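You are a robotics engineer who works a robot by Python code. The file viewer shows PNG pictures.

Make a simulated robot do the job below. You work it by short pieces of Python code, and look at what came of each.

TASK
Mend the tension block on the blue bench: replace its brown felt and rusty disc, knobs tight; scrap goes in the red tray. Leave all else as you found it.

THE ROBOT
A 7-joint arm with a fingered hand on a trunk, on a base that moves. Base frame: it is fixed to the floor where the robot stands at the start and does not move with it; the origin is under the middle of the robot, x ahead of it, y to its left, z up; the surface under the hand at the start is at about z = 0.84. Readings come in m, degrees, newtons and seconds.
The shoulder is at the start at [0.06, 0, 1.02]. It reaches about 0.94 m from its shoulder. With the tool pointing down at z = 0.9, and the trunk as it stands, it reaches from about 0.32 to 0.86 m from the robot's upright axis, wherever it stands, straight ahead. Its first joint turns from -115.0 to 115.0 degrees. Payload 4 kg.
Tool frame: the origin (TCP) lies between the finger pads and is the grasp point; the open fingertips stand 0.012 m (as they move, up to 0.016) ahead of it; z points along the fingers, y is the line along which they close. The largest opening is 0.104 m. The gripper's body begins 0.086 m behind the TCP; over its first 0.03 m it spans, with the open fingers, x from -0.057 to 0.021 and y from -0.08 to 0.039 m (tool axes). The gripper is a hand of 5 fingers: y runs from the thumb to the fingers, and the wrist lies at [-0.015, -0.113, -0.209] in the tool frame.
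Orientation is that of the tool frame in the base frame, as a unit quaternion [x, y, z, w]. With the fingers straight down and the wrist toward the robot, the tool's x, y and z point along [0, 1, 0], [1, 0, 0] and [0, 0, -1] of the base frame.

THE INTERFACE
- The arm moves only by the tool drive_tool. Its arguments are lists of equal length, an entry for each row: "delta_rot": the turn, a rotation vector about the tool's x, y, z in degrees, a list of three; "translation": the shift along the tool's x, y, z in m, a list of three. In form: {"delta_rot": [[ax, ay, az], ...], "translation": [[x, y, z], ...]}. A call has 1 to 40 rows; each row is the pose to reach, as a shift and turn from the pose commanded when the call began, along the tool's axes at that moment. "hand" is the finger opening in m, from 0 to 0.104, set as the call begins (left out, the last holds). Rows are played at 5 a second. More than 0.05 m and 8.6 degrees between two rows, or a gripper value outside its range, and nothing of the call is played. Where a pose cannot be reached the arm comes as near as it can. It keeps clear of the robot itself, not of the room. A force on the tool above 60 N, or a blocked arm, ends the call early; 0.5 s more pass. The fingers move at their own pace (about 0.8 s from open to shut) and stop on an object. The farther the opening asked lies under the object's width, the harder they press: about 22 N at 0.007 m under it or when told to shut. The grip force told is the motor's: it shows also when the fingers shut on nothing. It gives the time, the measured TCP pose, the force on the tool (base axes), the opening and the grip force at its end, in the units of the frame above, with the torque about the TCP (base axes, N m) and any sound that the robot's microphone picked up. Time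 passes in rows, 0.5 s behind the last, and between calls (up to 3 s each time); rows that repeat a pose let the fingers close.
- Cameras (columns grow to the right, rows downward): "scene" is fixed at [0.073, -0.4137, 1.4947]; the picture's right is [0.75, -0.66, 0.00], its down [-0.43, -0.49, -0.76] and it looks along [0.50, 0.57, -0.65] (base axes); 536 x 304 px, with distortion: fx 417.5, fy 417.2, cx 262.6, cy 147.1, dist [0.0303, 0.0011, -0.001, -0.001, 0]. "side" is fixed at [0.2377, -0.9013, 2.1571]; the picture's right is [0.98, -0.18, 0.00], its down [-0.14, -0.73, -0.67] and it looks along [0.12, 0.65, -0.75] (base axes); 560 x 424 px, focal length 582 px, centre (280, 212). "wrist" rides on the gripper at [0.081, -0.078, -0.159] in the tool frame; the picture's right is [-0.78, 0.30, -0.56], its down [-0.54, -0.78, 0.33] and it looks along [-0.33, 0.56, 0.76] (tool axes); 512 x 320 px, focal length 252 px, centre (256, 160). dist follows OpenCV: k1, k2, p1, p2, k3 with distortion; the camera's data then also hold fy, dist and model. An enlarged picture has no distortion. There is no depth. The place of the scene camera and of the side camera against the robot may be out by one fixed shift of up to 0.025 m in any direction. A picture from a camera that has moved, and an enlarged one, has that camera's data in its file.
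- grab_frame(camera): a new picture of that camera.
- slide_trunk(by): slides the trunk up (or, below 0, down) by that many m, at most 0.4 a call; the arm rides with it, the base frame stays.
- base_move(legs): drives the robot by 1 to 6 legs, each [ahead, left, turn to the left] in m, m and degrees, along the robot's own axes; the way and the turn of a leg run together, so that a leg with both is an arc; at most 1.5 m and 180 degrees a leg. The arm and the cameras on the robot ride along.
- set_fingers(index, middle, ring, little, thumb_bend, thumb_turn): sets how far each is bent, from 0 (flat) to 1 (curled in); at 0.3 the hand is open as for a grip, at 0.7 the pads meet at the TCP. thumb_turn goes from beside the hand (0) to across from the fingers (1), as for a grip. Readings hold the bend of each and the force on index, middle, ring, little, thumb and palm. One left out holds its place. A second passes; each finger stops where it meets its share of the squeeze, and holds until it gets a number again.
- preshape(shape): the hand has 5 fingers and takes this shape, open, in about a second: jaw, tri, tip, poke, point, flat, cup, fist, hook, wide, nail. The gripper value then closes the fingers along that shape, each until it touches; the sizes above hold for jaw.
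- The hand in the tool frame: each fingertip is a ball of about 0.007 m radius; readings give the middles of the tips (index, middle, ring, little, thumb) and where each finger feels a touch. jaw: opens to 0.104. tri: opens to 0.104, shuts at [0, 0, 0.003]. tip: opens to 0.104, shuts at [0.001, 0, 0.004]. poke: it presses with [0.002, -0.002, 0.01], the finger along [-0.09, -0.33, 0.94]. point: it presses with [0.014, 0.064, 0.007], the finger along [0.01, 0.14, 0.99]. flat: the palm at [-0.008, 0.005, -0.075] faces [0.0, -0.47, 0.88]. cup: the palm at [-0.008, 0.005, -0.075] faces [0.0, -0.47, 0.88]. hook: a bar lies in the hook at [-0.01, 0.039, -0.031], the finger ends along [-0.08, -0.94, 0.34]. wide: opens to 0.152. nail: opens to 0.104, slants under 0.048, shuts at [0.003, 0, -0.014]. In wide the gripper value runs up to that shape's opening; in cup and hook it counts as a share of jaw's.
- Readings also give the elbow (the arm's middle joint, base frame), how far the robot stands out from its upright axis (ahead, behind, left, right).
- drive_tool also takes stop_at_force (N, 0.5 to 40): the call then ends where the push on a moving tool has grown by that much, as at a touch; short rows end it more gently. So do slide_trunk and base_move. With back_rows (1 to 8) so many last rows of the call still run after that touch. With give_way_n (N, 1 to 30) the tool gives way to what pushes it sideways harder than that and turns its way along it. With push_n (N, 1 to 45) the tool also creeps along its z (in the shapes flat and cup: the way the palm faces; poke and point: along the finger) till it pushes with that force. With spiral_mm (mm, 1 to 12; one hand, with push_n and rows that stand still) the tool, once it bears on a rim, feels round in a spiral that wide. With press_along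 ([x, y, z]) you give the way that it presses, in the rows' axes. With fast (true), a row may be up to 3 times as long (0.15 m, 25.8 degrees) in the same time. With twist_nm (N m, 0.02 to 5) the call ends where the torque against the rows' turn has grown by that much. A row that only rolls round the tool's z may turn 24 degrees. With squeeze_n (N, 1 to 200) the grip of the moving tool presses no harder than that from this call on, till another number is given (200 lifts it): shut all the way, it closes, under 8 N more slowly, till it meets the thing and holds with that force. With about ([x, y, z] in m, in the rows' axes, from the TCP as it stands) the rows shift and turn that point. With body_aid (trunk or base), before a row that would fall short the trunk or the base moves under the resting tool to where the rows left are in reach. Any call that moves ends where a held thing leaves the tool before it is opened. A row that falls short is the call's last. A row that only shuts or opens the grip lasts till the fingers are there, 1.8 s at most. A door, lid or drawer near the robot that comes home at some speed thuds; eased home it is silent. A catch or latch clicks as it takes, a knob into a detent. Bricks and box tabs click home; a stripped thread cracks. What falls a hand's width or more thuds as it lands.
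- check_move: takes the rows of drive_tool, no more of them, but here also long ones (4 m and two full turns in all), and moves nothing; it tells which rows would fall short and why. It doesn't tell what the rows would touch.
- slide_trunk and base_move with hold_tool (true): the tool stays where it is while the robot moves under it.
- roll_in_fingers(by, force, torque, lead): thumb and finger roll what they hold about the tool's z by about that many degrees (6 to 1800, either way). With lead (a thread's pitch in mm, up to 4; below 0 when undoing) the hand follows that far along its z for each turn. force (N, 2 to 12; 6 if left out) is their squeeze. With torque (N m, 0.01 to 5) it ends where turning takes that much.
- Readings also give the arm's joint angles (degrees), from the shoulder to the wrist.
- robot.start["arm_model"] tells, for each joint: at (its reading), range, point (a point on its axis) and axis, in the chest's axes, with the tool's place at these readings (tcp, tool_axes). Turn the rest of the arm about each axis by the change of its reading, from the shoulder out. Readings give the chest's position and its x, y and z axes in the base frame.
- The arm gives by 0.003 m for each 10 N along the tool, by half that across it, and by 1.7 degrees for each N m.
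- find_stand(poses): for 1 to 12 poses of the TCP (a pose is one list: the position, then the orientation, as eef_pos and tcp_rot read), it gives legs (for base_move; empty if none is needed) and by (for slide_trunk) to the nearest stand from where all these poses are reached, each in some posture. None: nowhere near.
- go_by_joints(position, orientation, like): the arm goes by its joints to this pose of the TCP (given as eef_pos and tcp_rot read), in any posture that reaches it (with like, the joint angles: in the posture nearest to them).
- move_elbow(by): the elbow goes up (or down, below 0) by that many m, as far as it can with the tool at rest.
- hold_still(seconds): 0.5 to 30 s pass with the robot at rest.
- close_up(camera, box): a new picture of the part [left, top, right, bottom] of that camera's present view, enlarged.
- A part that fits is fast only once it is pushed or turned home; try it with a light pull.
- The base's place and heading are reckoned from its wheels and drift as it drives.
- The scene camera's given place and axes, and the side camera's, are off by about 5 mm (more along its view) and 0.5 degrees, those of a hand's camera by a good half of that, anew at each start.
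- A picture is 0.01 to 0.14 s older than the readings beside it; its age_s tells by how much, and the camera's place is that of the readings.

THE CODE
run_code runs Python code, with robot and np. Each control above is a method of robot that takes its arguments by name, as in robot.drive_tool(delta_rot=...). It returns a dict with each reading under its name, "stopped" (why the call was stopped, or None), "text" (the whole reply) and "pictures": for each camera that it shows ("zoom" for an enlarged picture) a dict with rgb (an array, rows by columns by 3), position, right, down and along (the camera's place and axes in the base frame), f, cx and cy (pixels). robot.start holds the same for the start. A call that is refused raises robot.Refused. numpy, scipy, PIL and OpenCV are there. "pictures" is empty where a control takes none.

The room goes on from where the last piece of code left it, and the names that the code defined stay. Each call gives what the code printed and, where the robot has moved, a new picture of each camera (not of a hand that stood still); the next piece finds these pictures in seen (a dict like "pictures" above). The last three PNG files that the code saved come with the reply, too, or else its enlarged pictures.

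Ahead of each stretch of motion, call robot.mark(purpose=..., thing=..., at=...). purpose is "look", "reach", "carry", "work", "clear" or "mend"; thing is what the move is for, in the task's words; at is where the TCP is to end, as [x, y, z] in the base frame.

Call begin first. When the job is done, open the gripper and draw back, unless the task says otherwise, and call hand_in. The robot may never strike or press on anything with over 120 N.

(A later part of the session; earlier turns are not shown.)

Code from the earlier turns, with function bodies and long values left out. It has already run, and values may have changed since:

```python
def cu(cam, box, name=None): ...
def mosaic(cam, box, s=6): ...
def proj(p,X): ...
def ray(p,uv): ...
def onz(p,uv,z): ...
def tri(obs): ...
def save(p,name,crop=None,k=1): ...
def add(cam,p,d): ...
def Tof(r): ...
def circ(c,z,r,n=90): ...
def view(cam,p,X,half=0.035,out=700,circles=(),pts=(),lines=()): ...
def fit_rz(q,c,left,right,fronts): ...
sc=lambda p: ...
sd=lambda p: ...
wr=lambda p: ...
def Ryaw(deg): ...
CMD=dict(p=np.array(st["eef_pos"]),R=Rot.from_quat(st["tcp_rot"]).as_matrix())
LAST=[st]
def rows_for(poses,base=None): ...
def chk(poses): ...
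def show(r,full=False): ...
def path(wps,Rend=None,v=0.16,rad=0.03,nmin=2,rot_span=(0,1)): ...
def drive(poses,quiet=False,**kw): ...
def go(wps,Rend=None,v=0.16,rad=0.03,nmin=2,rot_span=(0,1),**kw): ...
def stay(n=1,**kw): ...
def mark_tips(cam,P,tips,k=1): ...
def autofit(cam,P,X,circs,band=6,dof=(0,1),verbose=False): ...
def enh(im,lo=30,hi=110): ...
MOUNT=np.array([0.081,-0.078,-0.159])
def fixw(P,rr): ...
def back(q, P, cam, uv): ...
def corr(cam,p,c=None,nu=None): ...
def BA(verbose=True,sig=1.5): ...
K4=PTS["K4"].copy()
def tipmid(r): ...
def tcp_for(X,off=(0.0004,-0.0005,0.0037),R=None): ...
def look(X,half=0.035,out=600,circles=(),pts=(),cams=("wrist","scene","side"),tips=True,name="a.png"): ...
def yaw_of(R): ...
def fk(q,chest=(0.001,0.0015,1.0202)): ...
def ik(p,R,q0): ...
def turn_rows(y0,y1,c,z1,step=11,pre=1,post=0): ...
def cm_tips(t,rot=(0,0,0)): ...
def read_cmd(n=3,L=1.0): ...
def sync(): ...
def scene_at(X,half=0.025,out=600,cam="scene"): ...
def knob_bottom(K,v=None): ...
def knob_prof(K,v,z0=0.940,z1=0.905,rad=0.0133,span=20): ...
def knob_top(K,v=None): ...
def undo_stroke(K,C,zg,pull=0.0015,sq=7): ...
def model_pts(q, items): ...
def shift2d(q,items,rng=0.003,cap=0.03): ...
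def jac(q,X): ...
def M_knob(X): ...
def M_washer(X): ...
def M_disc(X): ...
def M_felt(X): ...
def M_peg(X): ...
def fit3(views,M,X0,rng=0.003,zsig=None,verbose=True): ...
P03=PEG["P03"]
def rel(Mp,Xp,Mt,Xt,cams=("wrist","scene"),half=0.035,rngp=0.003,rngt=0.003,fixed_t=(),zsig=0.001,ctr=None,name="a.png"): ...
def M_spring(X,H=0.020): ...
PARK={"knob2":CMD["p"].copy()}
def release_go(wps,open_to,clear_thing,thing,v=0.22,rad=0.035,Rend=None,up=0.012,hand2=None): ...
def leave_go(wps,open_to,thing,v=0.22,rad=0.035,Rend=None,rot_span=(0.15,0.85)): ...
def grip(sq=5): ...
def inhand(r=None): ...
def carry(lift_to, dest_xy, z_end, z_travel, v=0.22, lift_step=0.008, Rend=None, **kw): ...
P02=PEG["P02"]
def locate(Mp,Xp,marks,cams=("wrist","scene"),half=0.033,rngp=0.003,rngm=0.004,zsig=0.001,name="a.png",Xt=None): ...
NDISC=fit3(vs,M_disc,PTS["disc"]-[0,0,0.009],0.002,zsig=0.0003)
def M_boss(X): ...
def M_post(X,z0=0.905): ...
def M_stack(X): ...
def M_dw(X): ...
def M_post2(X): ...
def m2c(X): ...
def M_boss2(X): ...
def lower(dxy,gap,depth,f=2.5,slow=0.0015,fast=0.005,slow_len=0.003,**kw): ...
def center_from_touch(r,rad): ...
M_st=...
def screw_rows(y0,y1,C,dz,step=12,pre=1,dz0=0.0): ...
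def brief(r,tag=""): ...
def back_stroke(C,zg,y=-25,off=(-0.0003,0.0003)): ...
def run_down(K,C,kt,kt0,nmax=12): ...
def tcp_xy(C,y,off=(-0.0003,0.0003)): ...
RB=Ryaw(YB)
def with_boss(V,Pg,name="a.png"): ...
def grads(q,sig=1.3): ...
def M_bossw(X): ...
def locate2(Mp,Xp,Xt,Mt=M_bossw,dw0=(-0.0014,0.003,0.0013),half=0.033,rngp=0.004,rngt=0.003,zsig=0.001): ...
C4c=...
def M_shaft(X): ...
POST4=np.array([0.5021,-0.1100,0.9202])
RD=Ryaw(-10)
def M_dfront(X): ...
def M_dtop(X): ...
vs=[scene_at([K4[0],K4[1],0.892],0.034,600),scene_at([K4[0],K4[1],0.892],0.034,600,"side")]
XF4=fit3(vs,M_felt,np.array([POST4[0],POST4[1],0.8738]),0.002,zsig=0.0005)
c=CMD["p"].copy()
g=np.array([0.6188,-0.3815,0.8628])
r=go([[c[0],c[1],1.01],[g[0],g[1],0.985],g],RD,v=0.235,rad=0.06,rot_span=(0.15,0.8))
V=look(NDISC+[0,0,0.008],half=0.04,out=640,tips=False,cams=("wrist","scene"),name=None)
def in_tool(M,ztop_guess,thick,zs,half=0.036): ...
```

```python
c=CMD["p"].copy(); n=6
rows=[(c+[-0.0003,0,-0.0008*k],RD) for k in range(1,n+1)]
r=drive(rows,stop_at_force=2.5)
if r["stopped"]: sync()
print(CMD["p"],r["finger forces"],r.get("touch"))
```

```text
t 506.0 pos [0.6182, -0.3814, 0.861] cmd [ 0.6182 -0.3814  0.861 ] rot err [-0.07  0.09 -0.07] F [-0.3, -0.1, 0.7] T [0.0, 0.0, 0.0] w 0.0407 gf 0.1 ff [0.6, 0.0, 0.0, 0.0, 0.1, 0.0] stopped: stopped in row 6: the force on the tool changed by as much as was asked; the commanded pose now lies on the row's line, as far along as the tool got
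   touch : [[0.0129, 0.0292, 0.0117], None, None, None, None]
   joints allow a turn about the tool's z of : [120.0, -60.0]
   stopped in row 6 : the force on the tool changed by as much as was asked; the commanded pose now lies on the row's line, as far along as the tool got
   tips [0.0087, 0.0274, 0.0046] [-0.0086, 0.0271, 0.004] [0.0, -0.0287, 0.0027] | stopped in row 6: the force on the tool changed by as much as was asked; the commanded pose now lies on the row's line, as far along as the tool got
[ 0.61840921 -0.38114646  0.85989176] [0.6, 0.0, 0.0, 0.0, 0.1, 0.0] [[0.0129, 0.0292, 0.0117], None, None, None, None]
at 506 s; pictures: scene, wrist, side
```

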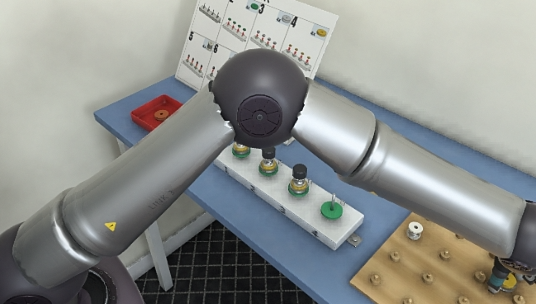

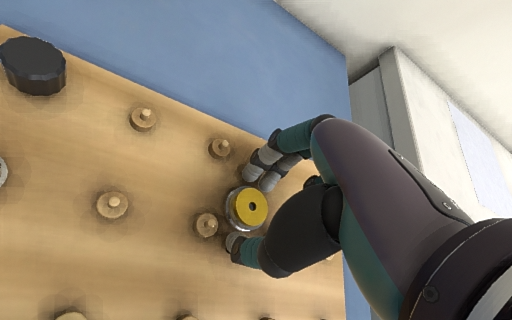

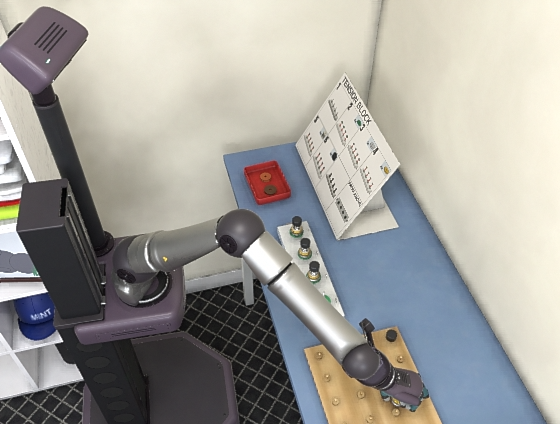

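```python
c=CMD["p"]+[0,0,0.0006]
r=drive([(c,RD)]*3,hand=0.0,squeeze_n=7); print(r["fingertips"])
V=look(NDISC+[0,0,0.008],half=0.04,out=640,tips=False,cams=("wrist","scene"))
```

```text
t 507.2 pos [0.6177, -0.3817, 0.8611] cmd [ 0.6184 -0.3811  0.8605] rot err [-0.07  0.09 -0.07] F [-0.8, -0.5, 0.3] T [0.0, -0.01, 0.0] w 0.0275 gf 7.0 ff [4.2, 2.8, 0.0, 0.0, 7.3, 0.1] stopped: None
   mean force : [0.23, 0.1, 0.64]
   touch : [[0.0069, 0.0155, 0.0041], [-0.0071, 0.0153, 0.0024], None, None, [0.0004, -0.0161, 0.003]]
   joints allow a turn about the tool's z of : [120.0, -60.0]
   tips [0.0087, 0.0205, 0.0037] [-0.0087, 0.0195, 0.0038] [0.0004, -0.0216, 0.0029] | chest axes: [[1.0, 0.0, -0.0018], [0.0, 1.0, 0.0006], [0.0018, -0.0006, 1.0]]
[[0.0087, 0.0205, 0.0037], [-0.0087, 0.0195, 0.0038], [-0.0253, -0.0074, -0.0588], [-0.036, -0.0073, -0.0655], [0.0004, -0.0216, 0.0029]]
at 507 s; pictures: scene, wrist, side, a.png
```

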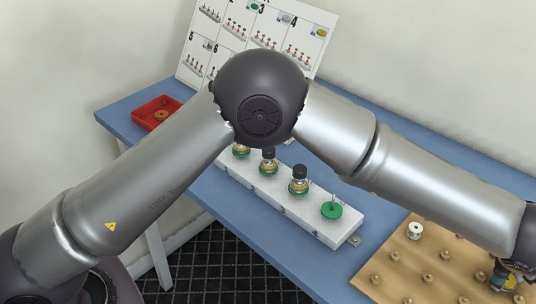

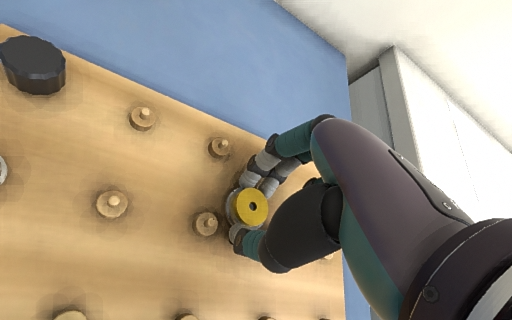

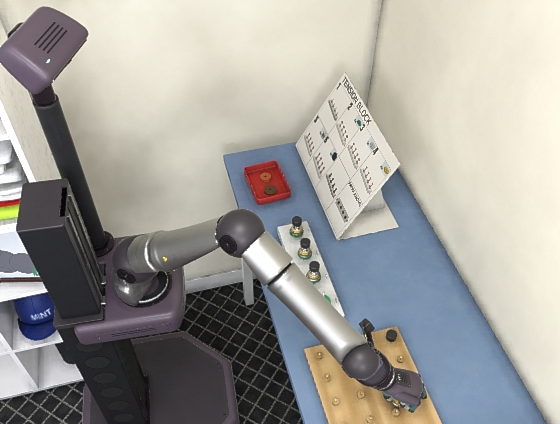

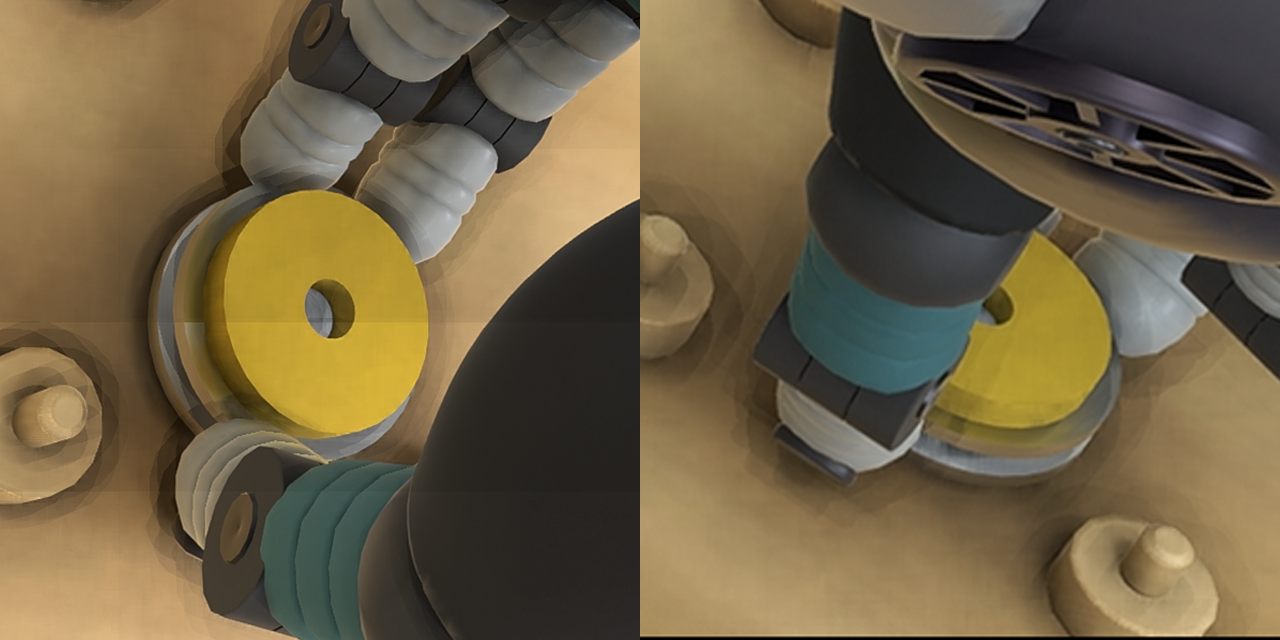

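```python
d=C4c-(RB@np.array([0.0,0.0,0]))[:2]
robot.mark(purpose="carry",thing="new disc with the washer",at=[d[0],d[1],0.892])
r=carry(0.876,d,0.9413,(0.96,0.985),v=0.15,lift_step=0.006,Rend=RB); print(r["joint angles"])
def M_ffront(X): x,y,z=X; return [(x,y,z,0.020,"front"),(x,y,z+0.005,0.020,"wide"),(x,y,z+0.005,0.0036,"front")]
def locate3(Mp,Xp,Xm,Mm,Xt,half=0.04,rngp=0.003,rngm=0.003,dw0=(-0.0003,0.0009,0.0007)):
    Xp=np.asarray(Xp,float); V=look(Xp,half,700,cams=("wrist","scene"),tips=False,name=None)
    qm=look(np.asarray(Xm)+[0,0,0.005],0.035,700,cams=("wrist",),tips=False,name=None)["wrist"]
    qm["position"]=qm["position"]-np.array(dw0)
    s,val,ppm=shift2d(qm,Mm(Xm),rngm); dw=np.linalg.pinv(jac(qm,Xm)/ppm)@(s/ppm); print("   mark shift",(s/ppm*1000).round(2),round(val,2))
    V["wrist"]["position"]=V["wrist"]["position"]-np.array(dw0)-dw
    X=fit3([V["wrist"],V["scene"]],Mp,Xp,rngp,zsig=0.001); print("   minus target mm",((X-Xt)*1000).round(2))
    V["mark"]=qm; save(np.hstack([V[k]["rgb"] for k in("wrist","scene","mark")]),"a.png"); return X,V
X,V=locate3(M_washer,[POST4[0],POST4[1],0.9372],XF4,M_ffront,POST4)
Xd=fit3([V["wrist"],V["scene"]],M_dw,X-[0,0,0.009],0.001,zsig=0.0003); print((Xd-POST4)*1000)
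save(np.hstack([V[k]["rgb"] for k in("wrist","scene","mark")]),"a.png")
```

```text
t 513.1 pos [0.5027, -0.1099, 0.9411] cmd [ 0.5018 -0.1091  0.9413] rot err [-0.04  0.11 -0.08] F [-0.6, -0.8, 0.2] T [-0.01, 0.02, 0.0] w 0.0267 gf 7.2 ff [4.5, 3.2, 0.0, 0.0, 7.7, 0.0] stopped: None
   touch : [[0.0074, 0.0143, 0.0033], [-0.0074, 0.0153, 0.0032], None, None, [-0.001, -0.0171, 0.0027]]
   joints allow a turn about the tool's z of : [160.0, -230.0]
   tips [0.0086, 0.019, 0.0047] [-0.0087, 0.02, 0.0042] [-0.0011, -0.0229, 0.003] | chest axes: [[1.0, 0.0, -0.0012], [0.0, 1.0, -0.0009], [0.0012, 0.0009, 1.0]]
[-52.6, 29.3, -73.0, 114.8, 18.7, 24.4, 20.4]
   mark shift [-0.71 -1.04] 0.95
   fit [ 0.5015 -0.111   0.9367] scores [0.88, 0.62] resid mm [ 0.05 -0.08 -0.09  0.01 -0.11]
   minus target mm [-0.55 -0.97 16.47]
   fit [ 0.5018 -0.1112  0.9277] scores [0.64, 0.59] resid mm [ 0.02 -0.12 -0.11  0.07  0.04]
[-0.31786676 -1.16193315  7.53538805]
at 513 s; pictures: scene, wrist, side
```

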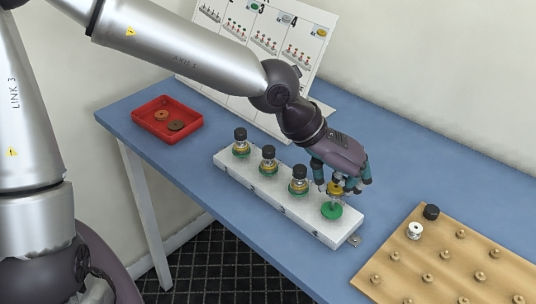

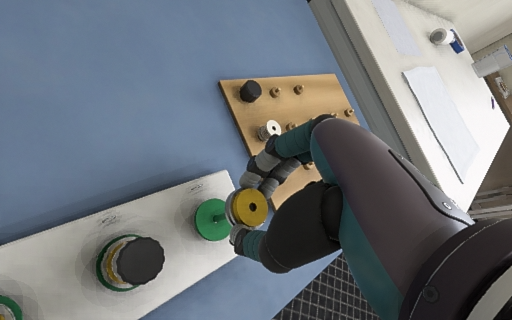

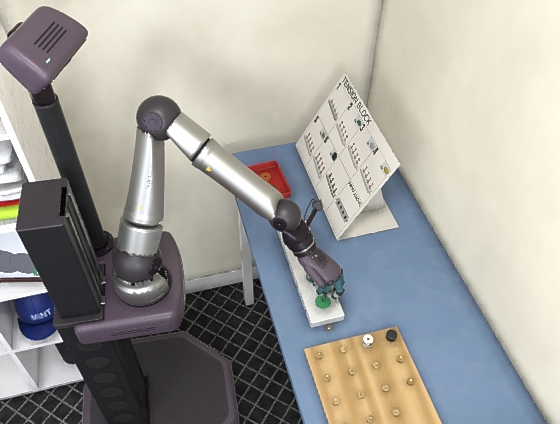

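View /workdir/runs/start0/a.png

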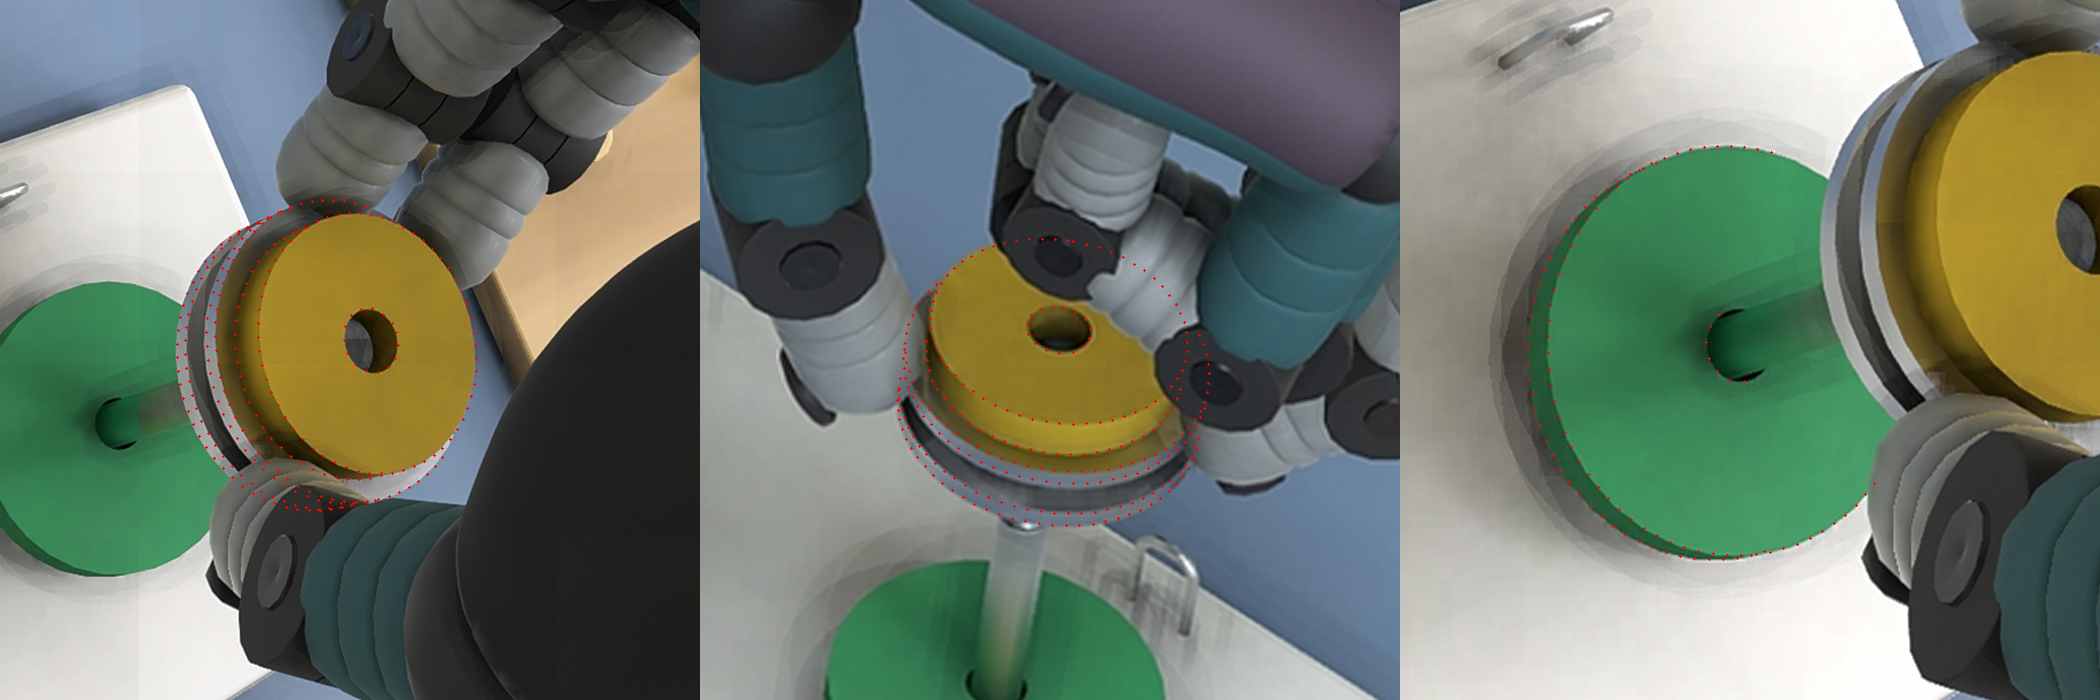

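```python
r=lower((0.0004,0.0010),0.0075,0.9202-0.8789-0.0004,f=3,slow=0.002,slow_len=0.012); print(CMD["p"])
V=look([K4[0],K4[1],0.892],half=0.036,out=640,circles=[(POST4,0.8929,0.0145),(POST4,0.8789,0.0172)],cams=("wrist","scene"))
```

```text
t 516.9 pos [0.5019, -0.1096, 0.8939] cmd [ 0.5022 -0.1081  0.8929] rot err [-0.04  0.11 -0.08] F [-0.6, 0.1, 0.8] T [-0.01, 0.01, -0.02] w 0.0267 gf 7.0 ff [4.3, 3.1, 0.0, 0.1, 7.8, 0.0] stopped: None
   touch : [[0.0063, 0.0145, 0.0047], [-0.0072, 0.0156, 0.0043], None, None, [-0.0009, -0.0171, 0.0029]]
   joints allow a turn about the tool's z of : [170.0, -20.0]
   tips [0.0086, 0.019, 0.0047] [-0.0087, 0.02, 0.0042] [-0.0002, -0.0233, 0.0028] | chest axes: [[1.0, 0.0, -0.0012], [0.0, 1.0, -0.0009], [0.0012, 0.0009, 1.0]]
[ 0.5022 -0.1081  0.8929]
at 517 s; pictures: scene, wrist, side, a.png
```

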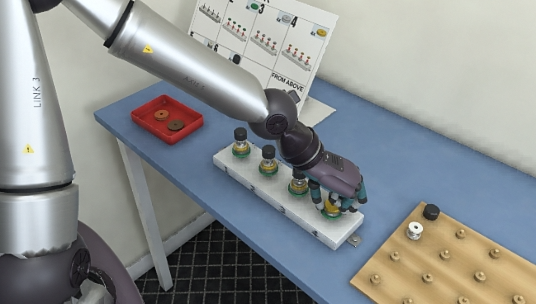

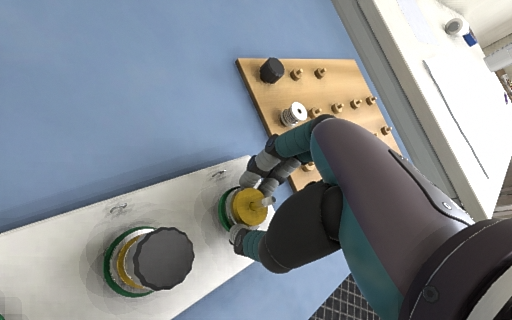

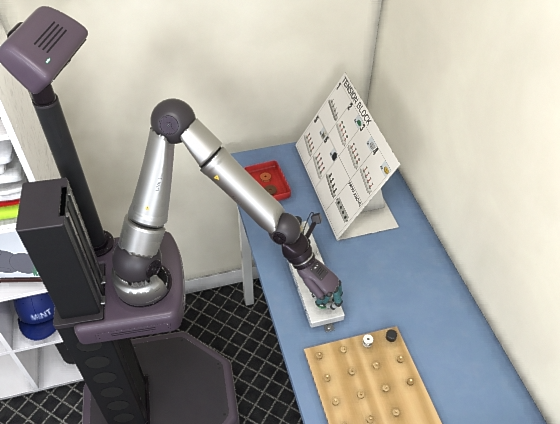

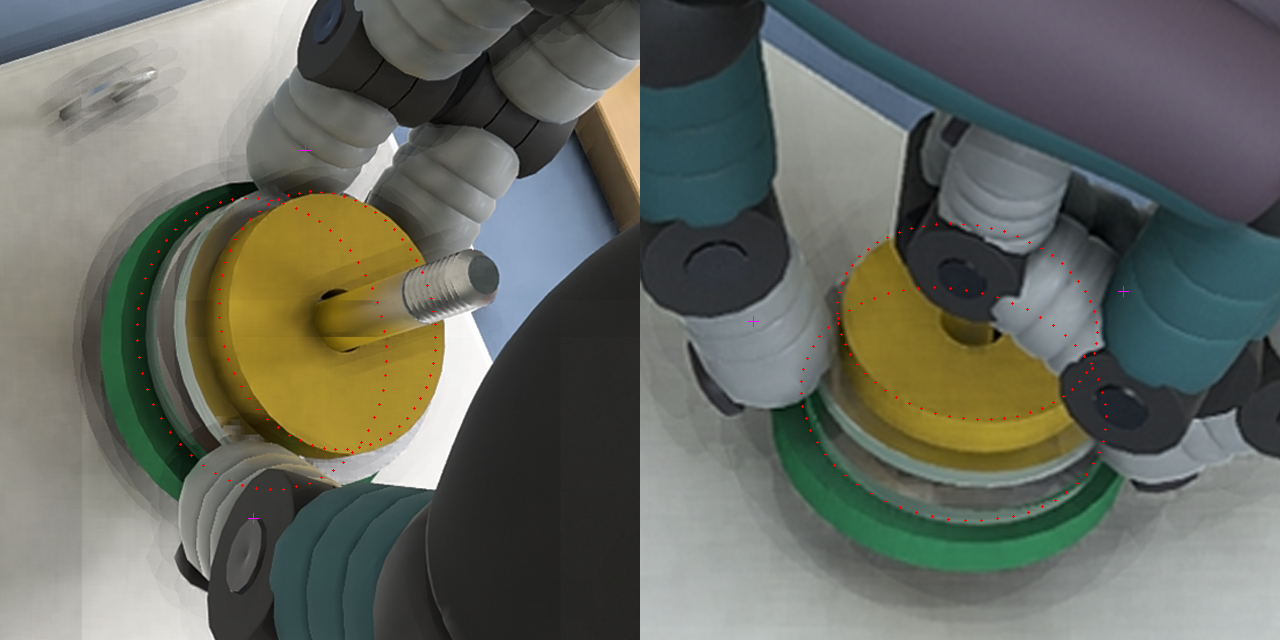

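```python
c=CMD["p"].copy(); g=PARK["spring4"]+[0,0,-0.0005]
robot.mark(purpose="reach",thing="spring of post 4",at=g.tolist())
r=drive([(c,CMD["R"])]+path([[c[0],c[1],0.972],[g[0],g[1],0.945],g],RB,0.18,0.035),hand=0.042)
V=look([P02[0],P02[1],0.862],half=0.036,out=600,circles=[(P02,0.8728,0.012)],cams=("wrist","scene"),name=None)
vs=[scene_at([K4[0],K4[1],0.892],0.032,600),scene_at([K4[0],K4[1],0.892],0.032,600,"side")]
XW4=fit3(vs,M_washer,np.array([POST4[0],POST4[1],0.8878]),0.002,zsig=0.0005); XF4=fit3(vs,M_st,XF4,0.001,zsig=0.0001)
save(np.hstack([V["wrist"]["rgb"],V["scene"]["rgb"],vs[0]["rgb"]]),"a.png")
```

```text
t 521.1 pos [0.587, -0.232, 0.8687] cmd [ 0.5862 -0.232   0.869 ] rot err [-0.04  0.11 -0.08] F [0.6, 0.1, 0.1] T [0.01, -0.01, 0.01] w 0.042 gf 0.1 ff [0.1, 0.1, 0.0, 0.0, 0.0, 0.0] stopped: None
   joints allow a turn about the tool's z of : [130.0, -170.0]
   tips [0.0087, 0.0279, 0.0044] [-0.0089, 0.0279, 0.0043] [-0.0007, -0.0289, 0.0033] | chest axes: [[1.0, 0.0, -0.0017], [0.0, 1.0, -0.0003], [0.0017, 0.0003, 1.0]]
   fit [ 0.5024 -0.1105  0.8878] scores [0.71, 0.51] resid mm [-0.12 -0.22  0.01  0.26  0.02]
   fit [ 0.5019 -0.1101  0.8739] scores [0.71, 0.6] resid mm [-0.07 -0.26 -0.05  0.26 -0.01]
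at 521 s; pictures: scene, wrist, side, a.png
```

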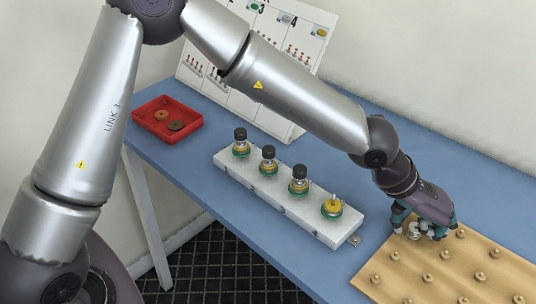

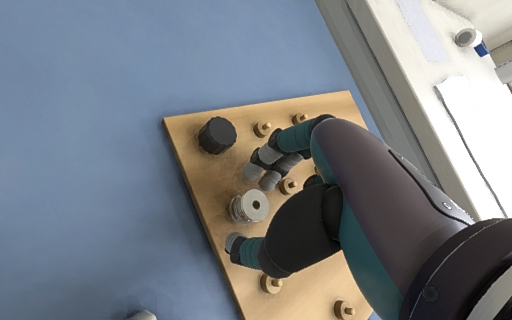

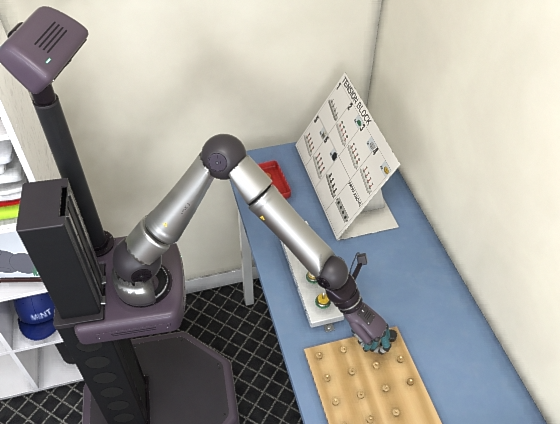

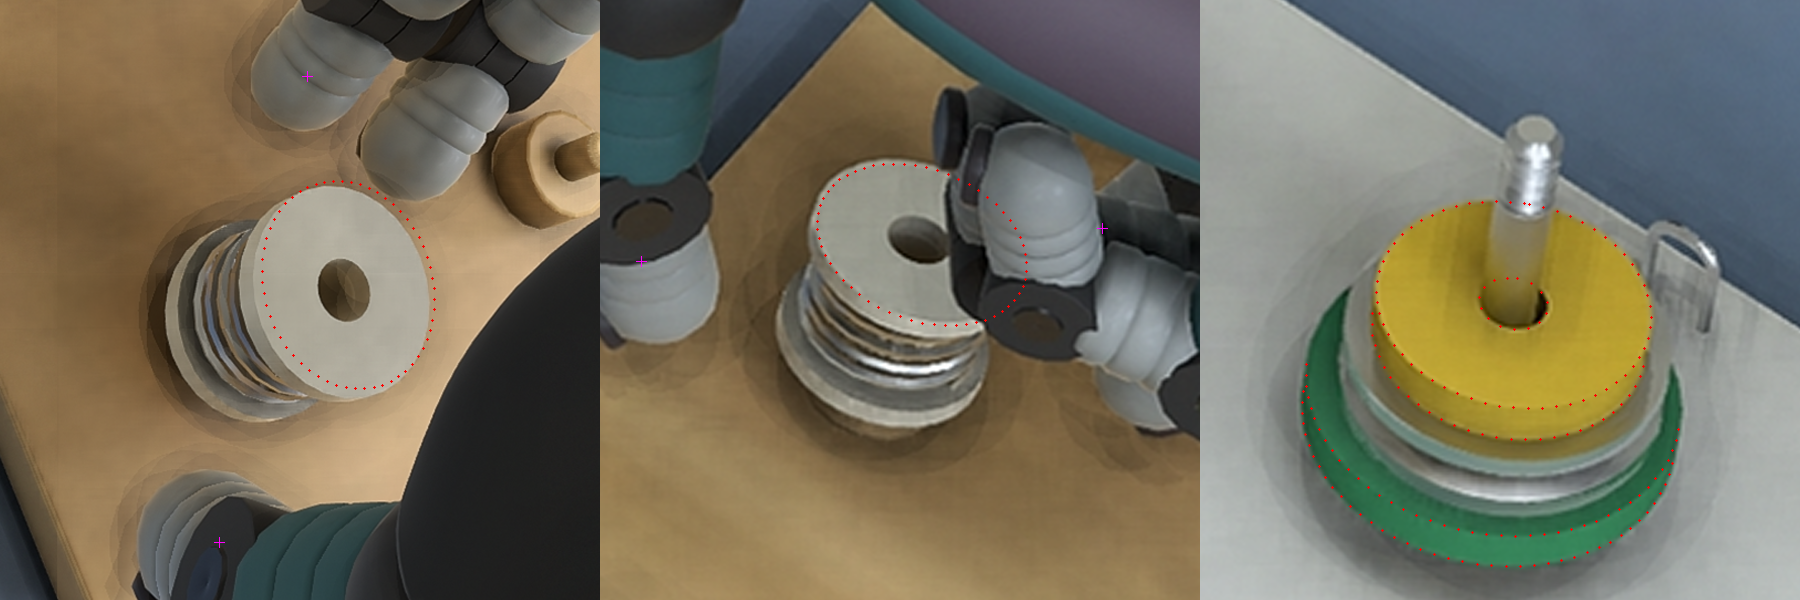

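```python
r=grip(6)
if min(r["finger forces"][0],r["finger forces"][1],r["finger forces"][4])>0.3:
    d=np.array([0.5026,-0.1084])
    robot.mark(purpose="carry",thing="spring of post 4",at=[d[0],d[1],0.908])
    r=carry(0.886,d,0.9434,(0.955,0.982),v=0.18,lift_step=0.006)
    def locate3(Mp,Xp,Xm,Mm,Xt,half=0.04,rngp=0.003,rngm=0.003,dw0=(-0.0003,0.0009,0.0007)):
        Xp=np.asarray(Xp,float); V=look(Xp,half,620,cams=("wrist","scene"),tips=False,name=None)
        qm=look(np.asarray(Xm)+[0,0,0.005],0.035,620,cams=("wrist",),tips=False,name=None)["wrist"]
        qm["position"]=qm["position"]-np.array(dw0)
        s,val,ppm=shift2d(qm,Mm(Xm),rngm); dw=np.linalg.pinv(jac(qm,Xm)/ppm)@(s/ppm); print("   mark shift",(s/ppm*1000).round(2),round(val,2))
        V["wrist"]["position"]=V["wrist"]["position"]-np.array(dw0)-dw
        X=fit3([V["wrist"],V["scene"]],Mp,Xp,rngp,zsig=0.001); print("   minus target mm",((X-Xt)*1000).round(2))
        V["mark"]=qm; save(np.hstack([V[k]["rgb"] for k in("wrist","scene","mark")]),"a.png"); return X,V
    X,V=locate3(M_spring,[POST4[0],POST4[1],0.9282],XW4,M_washer,POST4)
```

```text
t 522.9 pos [0.5872, -0.2319, 0.8686] cmd [ 0.5862 -0.232   0.869 ] rot err [-0.04  0.11 -0.08] F [0.7, -0.4, -0.6] T [-0.02, -0.01, -0.05] w 0.0149 gf 4.1 ff [3.1, 1.8, 0.1, 0.1, 4.0, 0.0] stopped: None
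   mean force : [0.43, -0.03, -0.04]
   touch : [[0.006, 0.0076, 0.0049], [-0.0061, 0.01, 0.0037], None, None, [0.0002, -0.0121, 0.0027]]
   joints allow a turn about the tool's z of : [130.0, -170.0]
   tips [0.0092, 0.0122, 0.0051] [-0.0093, 0.0144, 0.0042] [-0.0002, -0.0177, 0.0033] | chest axes: [[1.0, 0.0, -0.0018], [0.0, 1.0, -0.0003], [0.0018, 0.0003, 1.0]]
t 526.0 pos [0.5019, -0.1089, 0.9429] cmd [ 0.5026 -0.1084  0.9434] rot err [-0.04  0.11 -0.08] F [0.5, 0.2, -0.3] T [-0.01, 0.02, -0.01] w 0.0133 gf 5.3 ff [4.0, 2.8, 0.1, 0.0, 5.7, 0.0] stopped: None
   touch : [[0.0061, 0.0074, 0.0044], [-0.0062, 0.0089, 0.0045], None, None, [0.0011, -0.0118, 0.0034]]
   joints allow a turn about the tool's z of : [160.0, -230.0]
   tips [0.0094, 0.0119, 0.0035] [-0.0093, 0.0144, 0.0042] [0.0015, -0.0175, 0.0033] | chest axes: [[1.0, 0.0, -0.0012], [0.0, 1.0, -0.0009], [0.0012, 0.0009, 1.0]]
   mark shift [0.1  0.52] 0.8
   fit [ 0.5018 -0.1093  0.9287] scores [0.74, 0.63] resid mm [-0.01 -0.03 -0.02  0.03  0.11]
   minus target mm [-0.27  0.69  8.54]
at 526 s; pictures: scene, wrist, side, a.png
```

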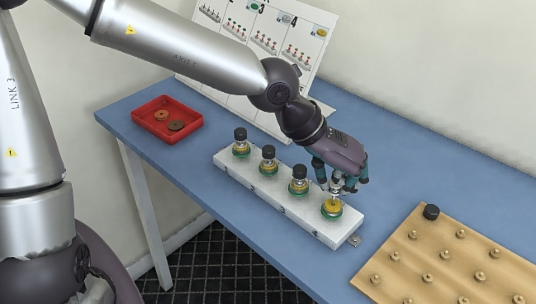

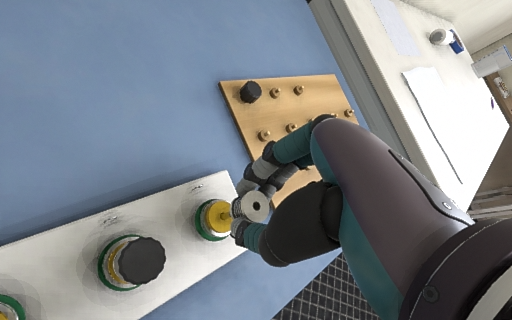

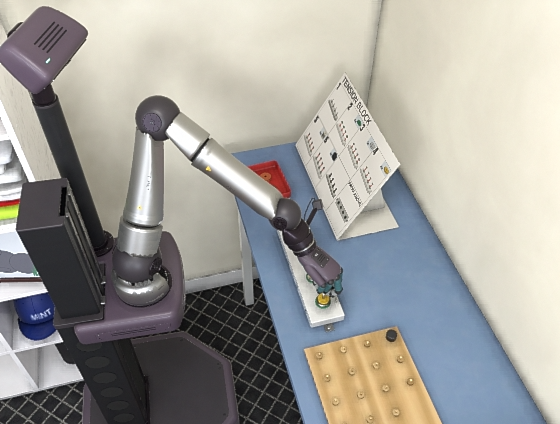

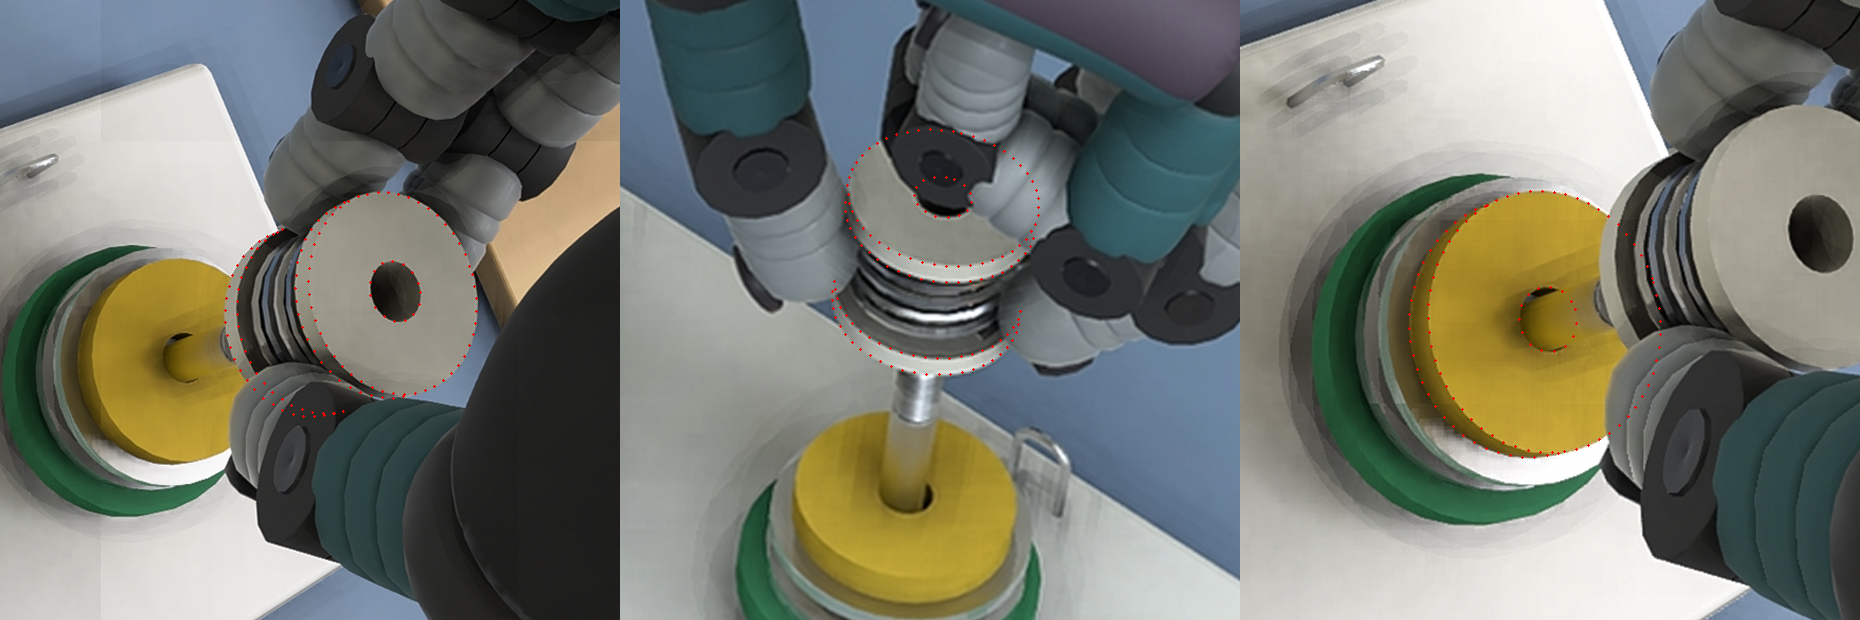

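```python
r=lower((0.0002,-0.0006),0.0085,0.9202-0.8928-0.0004,f=3,slow=0.002,slow_len=0.004); print(CMD["p"])
if CMD["p"][2]<0.910:
    c=CMD["p"].copy(); g=PARK["knob4"]+[-0.0003,0.0002,-0.0006]
    robot.mark(purpose="reach",thing="knob of post 4",at=g.tolist())
    r=drive([(c,CMD["R"])]+path([[c[0],c[1],0.972],[g[0],g[1],0.94],g],RB,0.19,0.035),hand=0.041)
    V=look([P03[0],P03[1],0.862],half=0.036,out=600,circles=[(P03,0.8708,0.012)],cams=("wrist","scene"),name=None)
    vs=[scene_at([K4[0],K4[1],0.9],0.032,600),scene_at([K4[0],K4[1],0.9],0.032,600,"side")]
    XS4=fit3(vs,M_spring,np.array([POST4[0],POST4[1],0.8928]),0.002,zsig=0.0005); XF4=fit3(vs,M_st,XF4,0.001,zsig=0.0001)
    save(np.hstack([V["wrist"]["rgb"],V["scene"]["rgb"],vs[0]["rgb"]]),"a.png")
```

```text
t 528.6 pos [0.5028, -0.1102, 0.9087] cmd [ 0.5028 -0.109   0.9079] rot err [ 0.    0.   -0.18] F [0.0, 1.1, -0.6] T [-0.01, -0.03, 0.01] w 0.0132 gf 6.1 ff [4.2, 2.9, 0.0, 0.0, 5.8, 0.0] stopped: None
   touch : [[0.0056, 0.0079, 0.0038], [-0.006, 0.0103, 0.0035], None, None, [0.0011, -0.0129, 0.0033]]
   joints allow a turn about the tool's z of : [170.0, -20.0]
   tips [0.0094, 0.0119, 0.0035] [-0.0093, 0.0144, 0.0042] [0.0015, -0.0175, 0.0033] | chest axes: [[1.0, 0.0, -0.0012], [0.0, 1.0, -0.0009], [0.0012, 0.0009, 1.0]]
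[ 0.5028 -0.109   0.9079]
t 532.8 pos [0.6482, -0.228, 0.8685] cmd [ 0.6495 -0.2269  0.867 ] rot err [-0.04  0.11 -0.08] F [-0.6, 0.5, -0.2] T [0.0, 0.01, -0.01] w 0.0394 gf 0.1 ff [0.0, 0.1, 0.1, 0.1, 0.0, 0.0] stopped: None
   joints allow a turn about the tool's z of : [100.0, -130.0]
   tips [0.0099, 0.028, 0.0053] [-0.0085, 0.0275, 0.0049] [-0.0002, -0.0289, 0.0024] | chest axes: [[1.0, 0.0, -0.0019], [0.0, 1.0, -0.0003], [0.0019, 0.0003, 1.0]]
   fit [ 0.5025 -0.1101  0.8928] scores [0.71, 0.49] resid mm [-0.11 -0.26 -0.02  0.28 -0.01]
   fit [ 0.5019 -0.11    0.8739] scores [0.62, 0.54] resid mm [-0.06 -0.29 -0.07  0.28 -0.01]
at 533 s; pictures: scene, wrist, side, a.png
```

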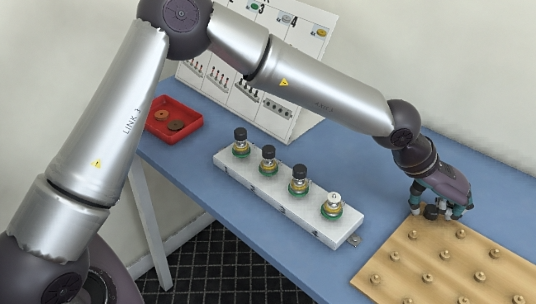

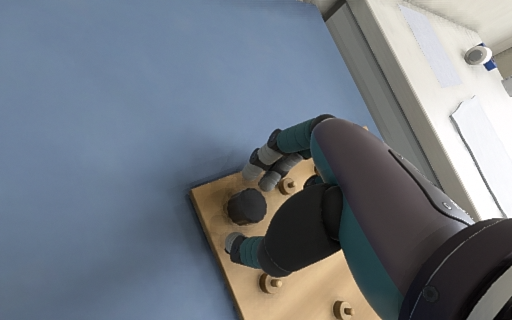

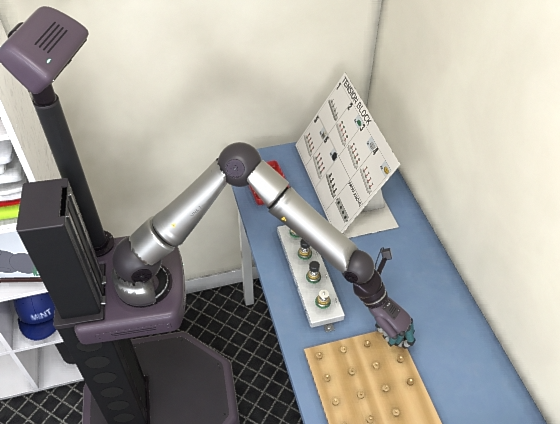

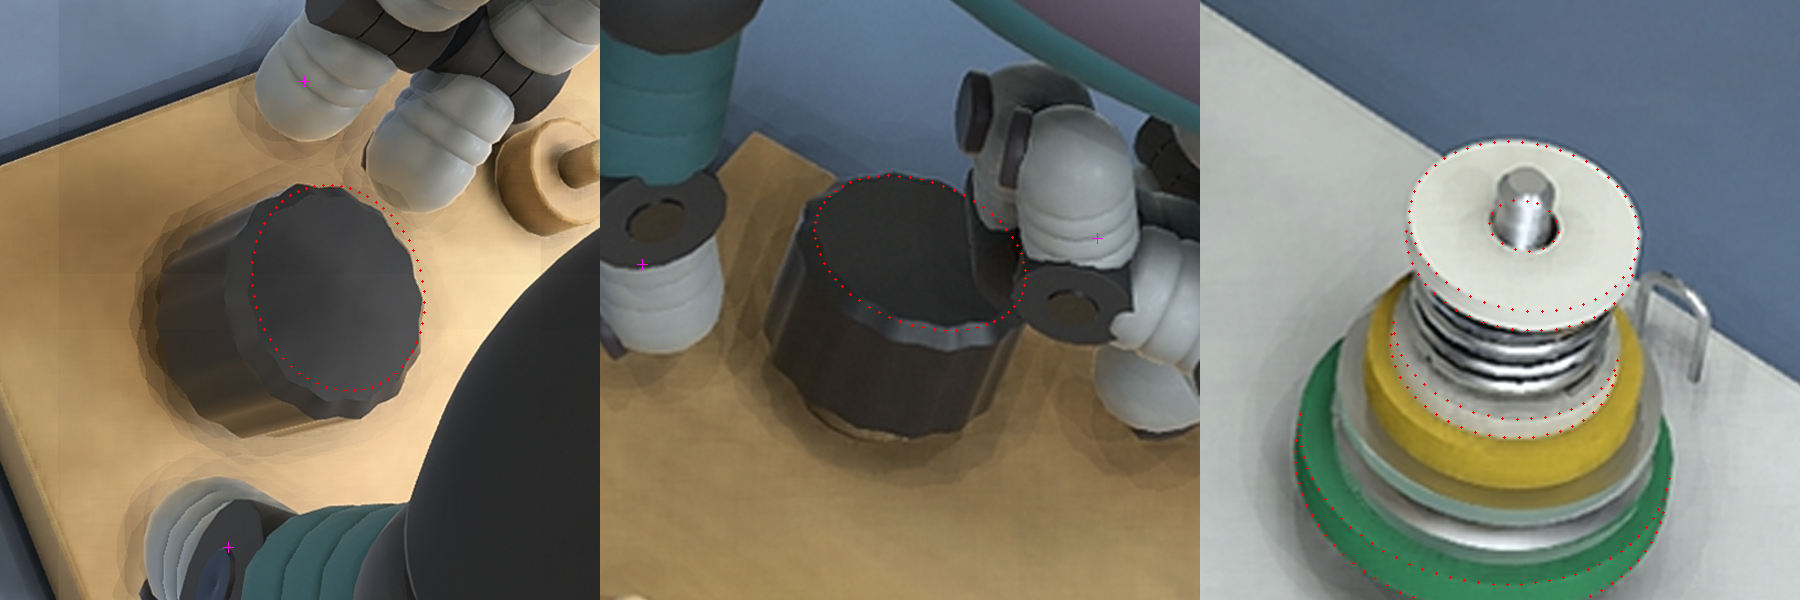

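```python
r=grip(7); cc=center_from_touch(r,0.0128); print(cc)
if min(r["finger forces"][0],r["finger forces"][1],r["finger forces"][4])>0.3:
    d=np.array([0.5020,-0.1091])
    robot.mark(purpose="carry",thing="knob of post 4",at=[d[0],d[1],0.930])
    r=carry(0.884,d,0.9412,(0.955,0.982),v=0.19,lift_step=0.006)
    def M_st2(X): x,y,z=X; return [(x,y,z,0.020,"front"),(x,y,z+0.005,0.020,"wide")]
    X,V=locate3(M_knob,[POST4[0],POST4[1],0.9282],XF4,M_st2,POST4)
```

```text
t 534.2 pos [0.6482, -0.2277, 0.8684] cmd [ 0.6495 -0.2269  0.867 ] rot err [-0.04  0.11 -0.08] F [-1.0, -0.6, 0.4] T [0.01, 0.0, 0.0] w 0.02 gf 6.6 ff [3.9, 3.4, 0.0, 0.1, 6.5, 0.0] stopped: None
   mean force : [0.25, -0.3, 0.15]
   touch : [[0.0069, 0.0105, 0.0044], [-0.0074, 0.0116, 0.0039], None, None, [-0.0008, -0.0142, 0.0026]]
   joints allow a turn about the tool's z of : [100.0, -130.0]
   tips [0.0095, 0.0147, 0.0035] [-0.0096, 0.0163, 0.0041] [-0.001, -0.0193, 0.0029] | chest axes: [[1.0, 0.0, -0.0019], [0.0, 1.0, -0.0003], [0.0019, 0.0003, 1.0]]
[-0.00095656 -0.00030187]
t 537.5 pos [0.5019, -0.1101, 0.9411] cmd [ 0.502  -0.1091  0.9412] rot err [-0.04  0.11 -0.23] F [-0.2, 0.4, -0.2] T [-0.04, 0.02, 0.01] w 0.0196 gf 7.1 ff [3.9, 4.0, 0.0, 0.1, 7.1, 0.1] stopped: None
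   touch : [[0.0062, 0.0111, 0.0036], [-0.0063, 0.0116, 0.0034], None, None, [-0.0014, -0.0133, 0.0022]]
   joints allow a turn about the tool's z of : [160.0, -230.0]
   tips [0.0095, 0.0147, 0.0035] [-0.0078, 0.016, 0.0042] [-0.001, -0.0193, 0.0029] | chest axes: [[1.0, 0.0, -0.0011], [0.0, 1.0, -0.0008], [0.0011, 0.0008, 1.0]]
   mark shift [-0.71 -0.05] 0.88
   fit [ 0.5017 -0.111   0.9275] scores [0.55, 0.42] resid mm [ 0.11 -0.26 -0.27  0.07 -0.15]
   minus target mm [-0.38 -1.01  7.26]
at 538 s; pictures: scene, wrist, side, a.png
```

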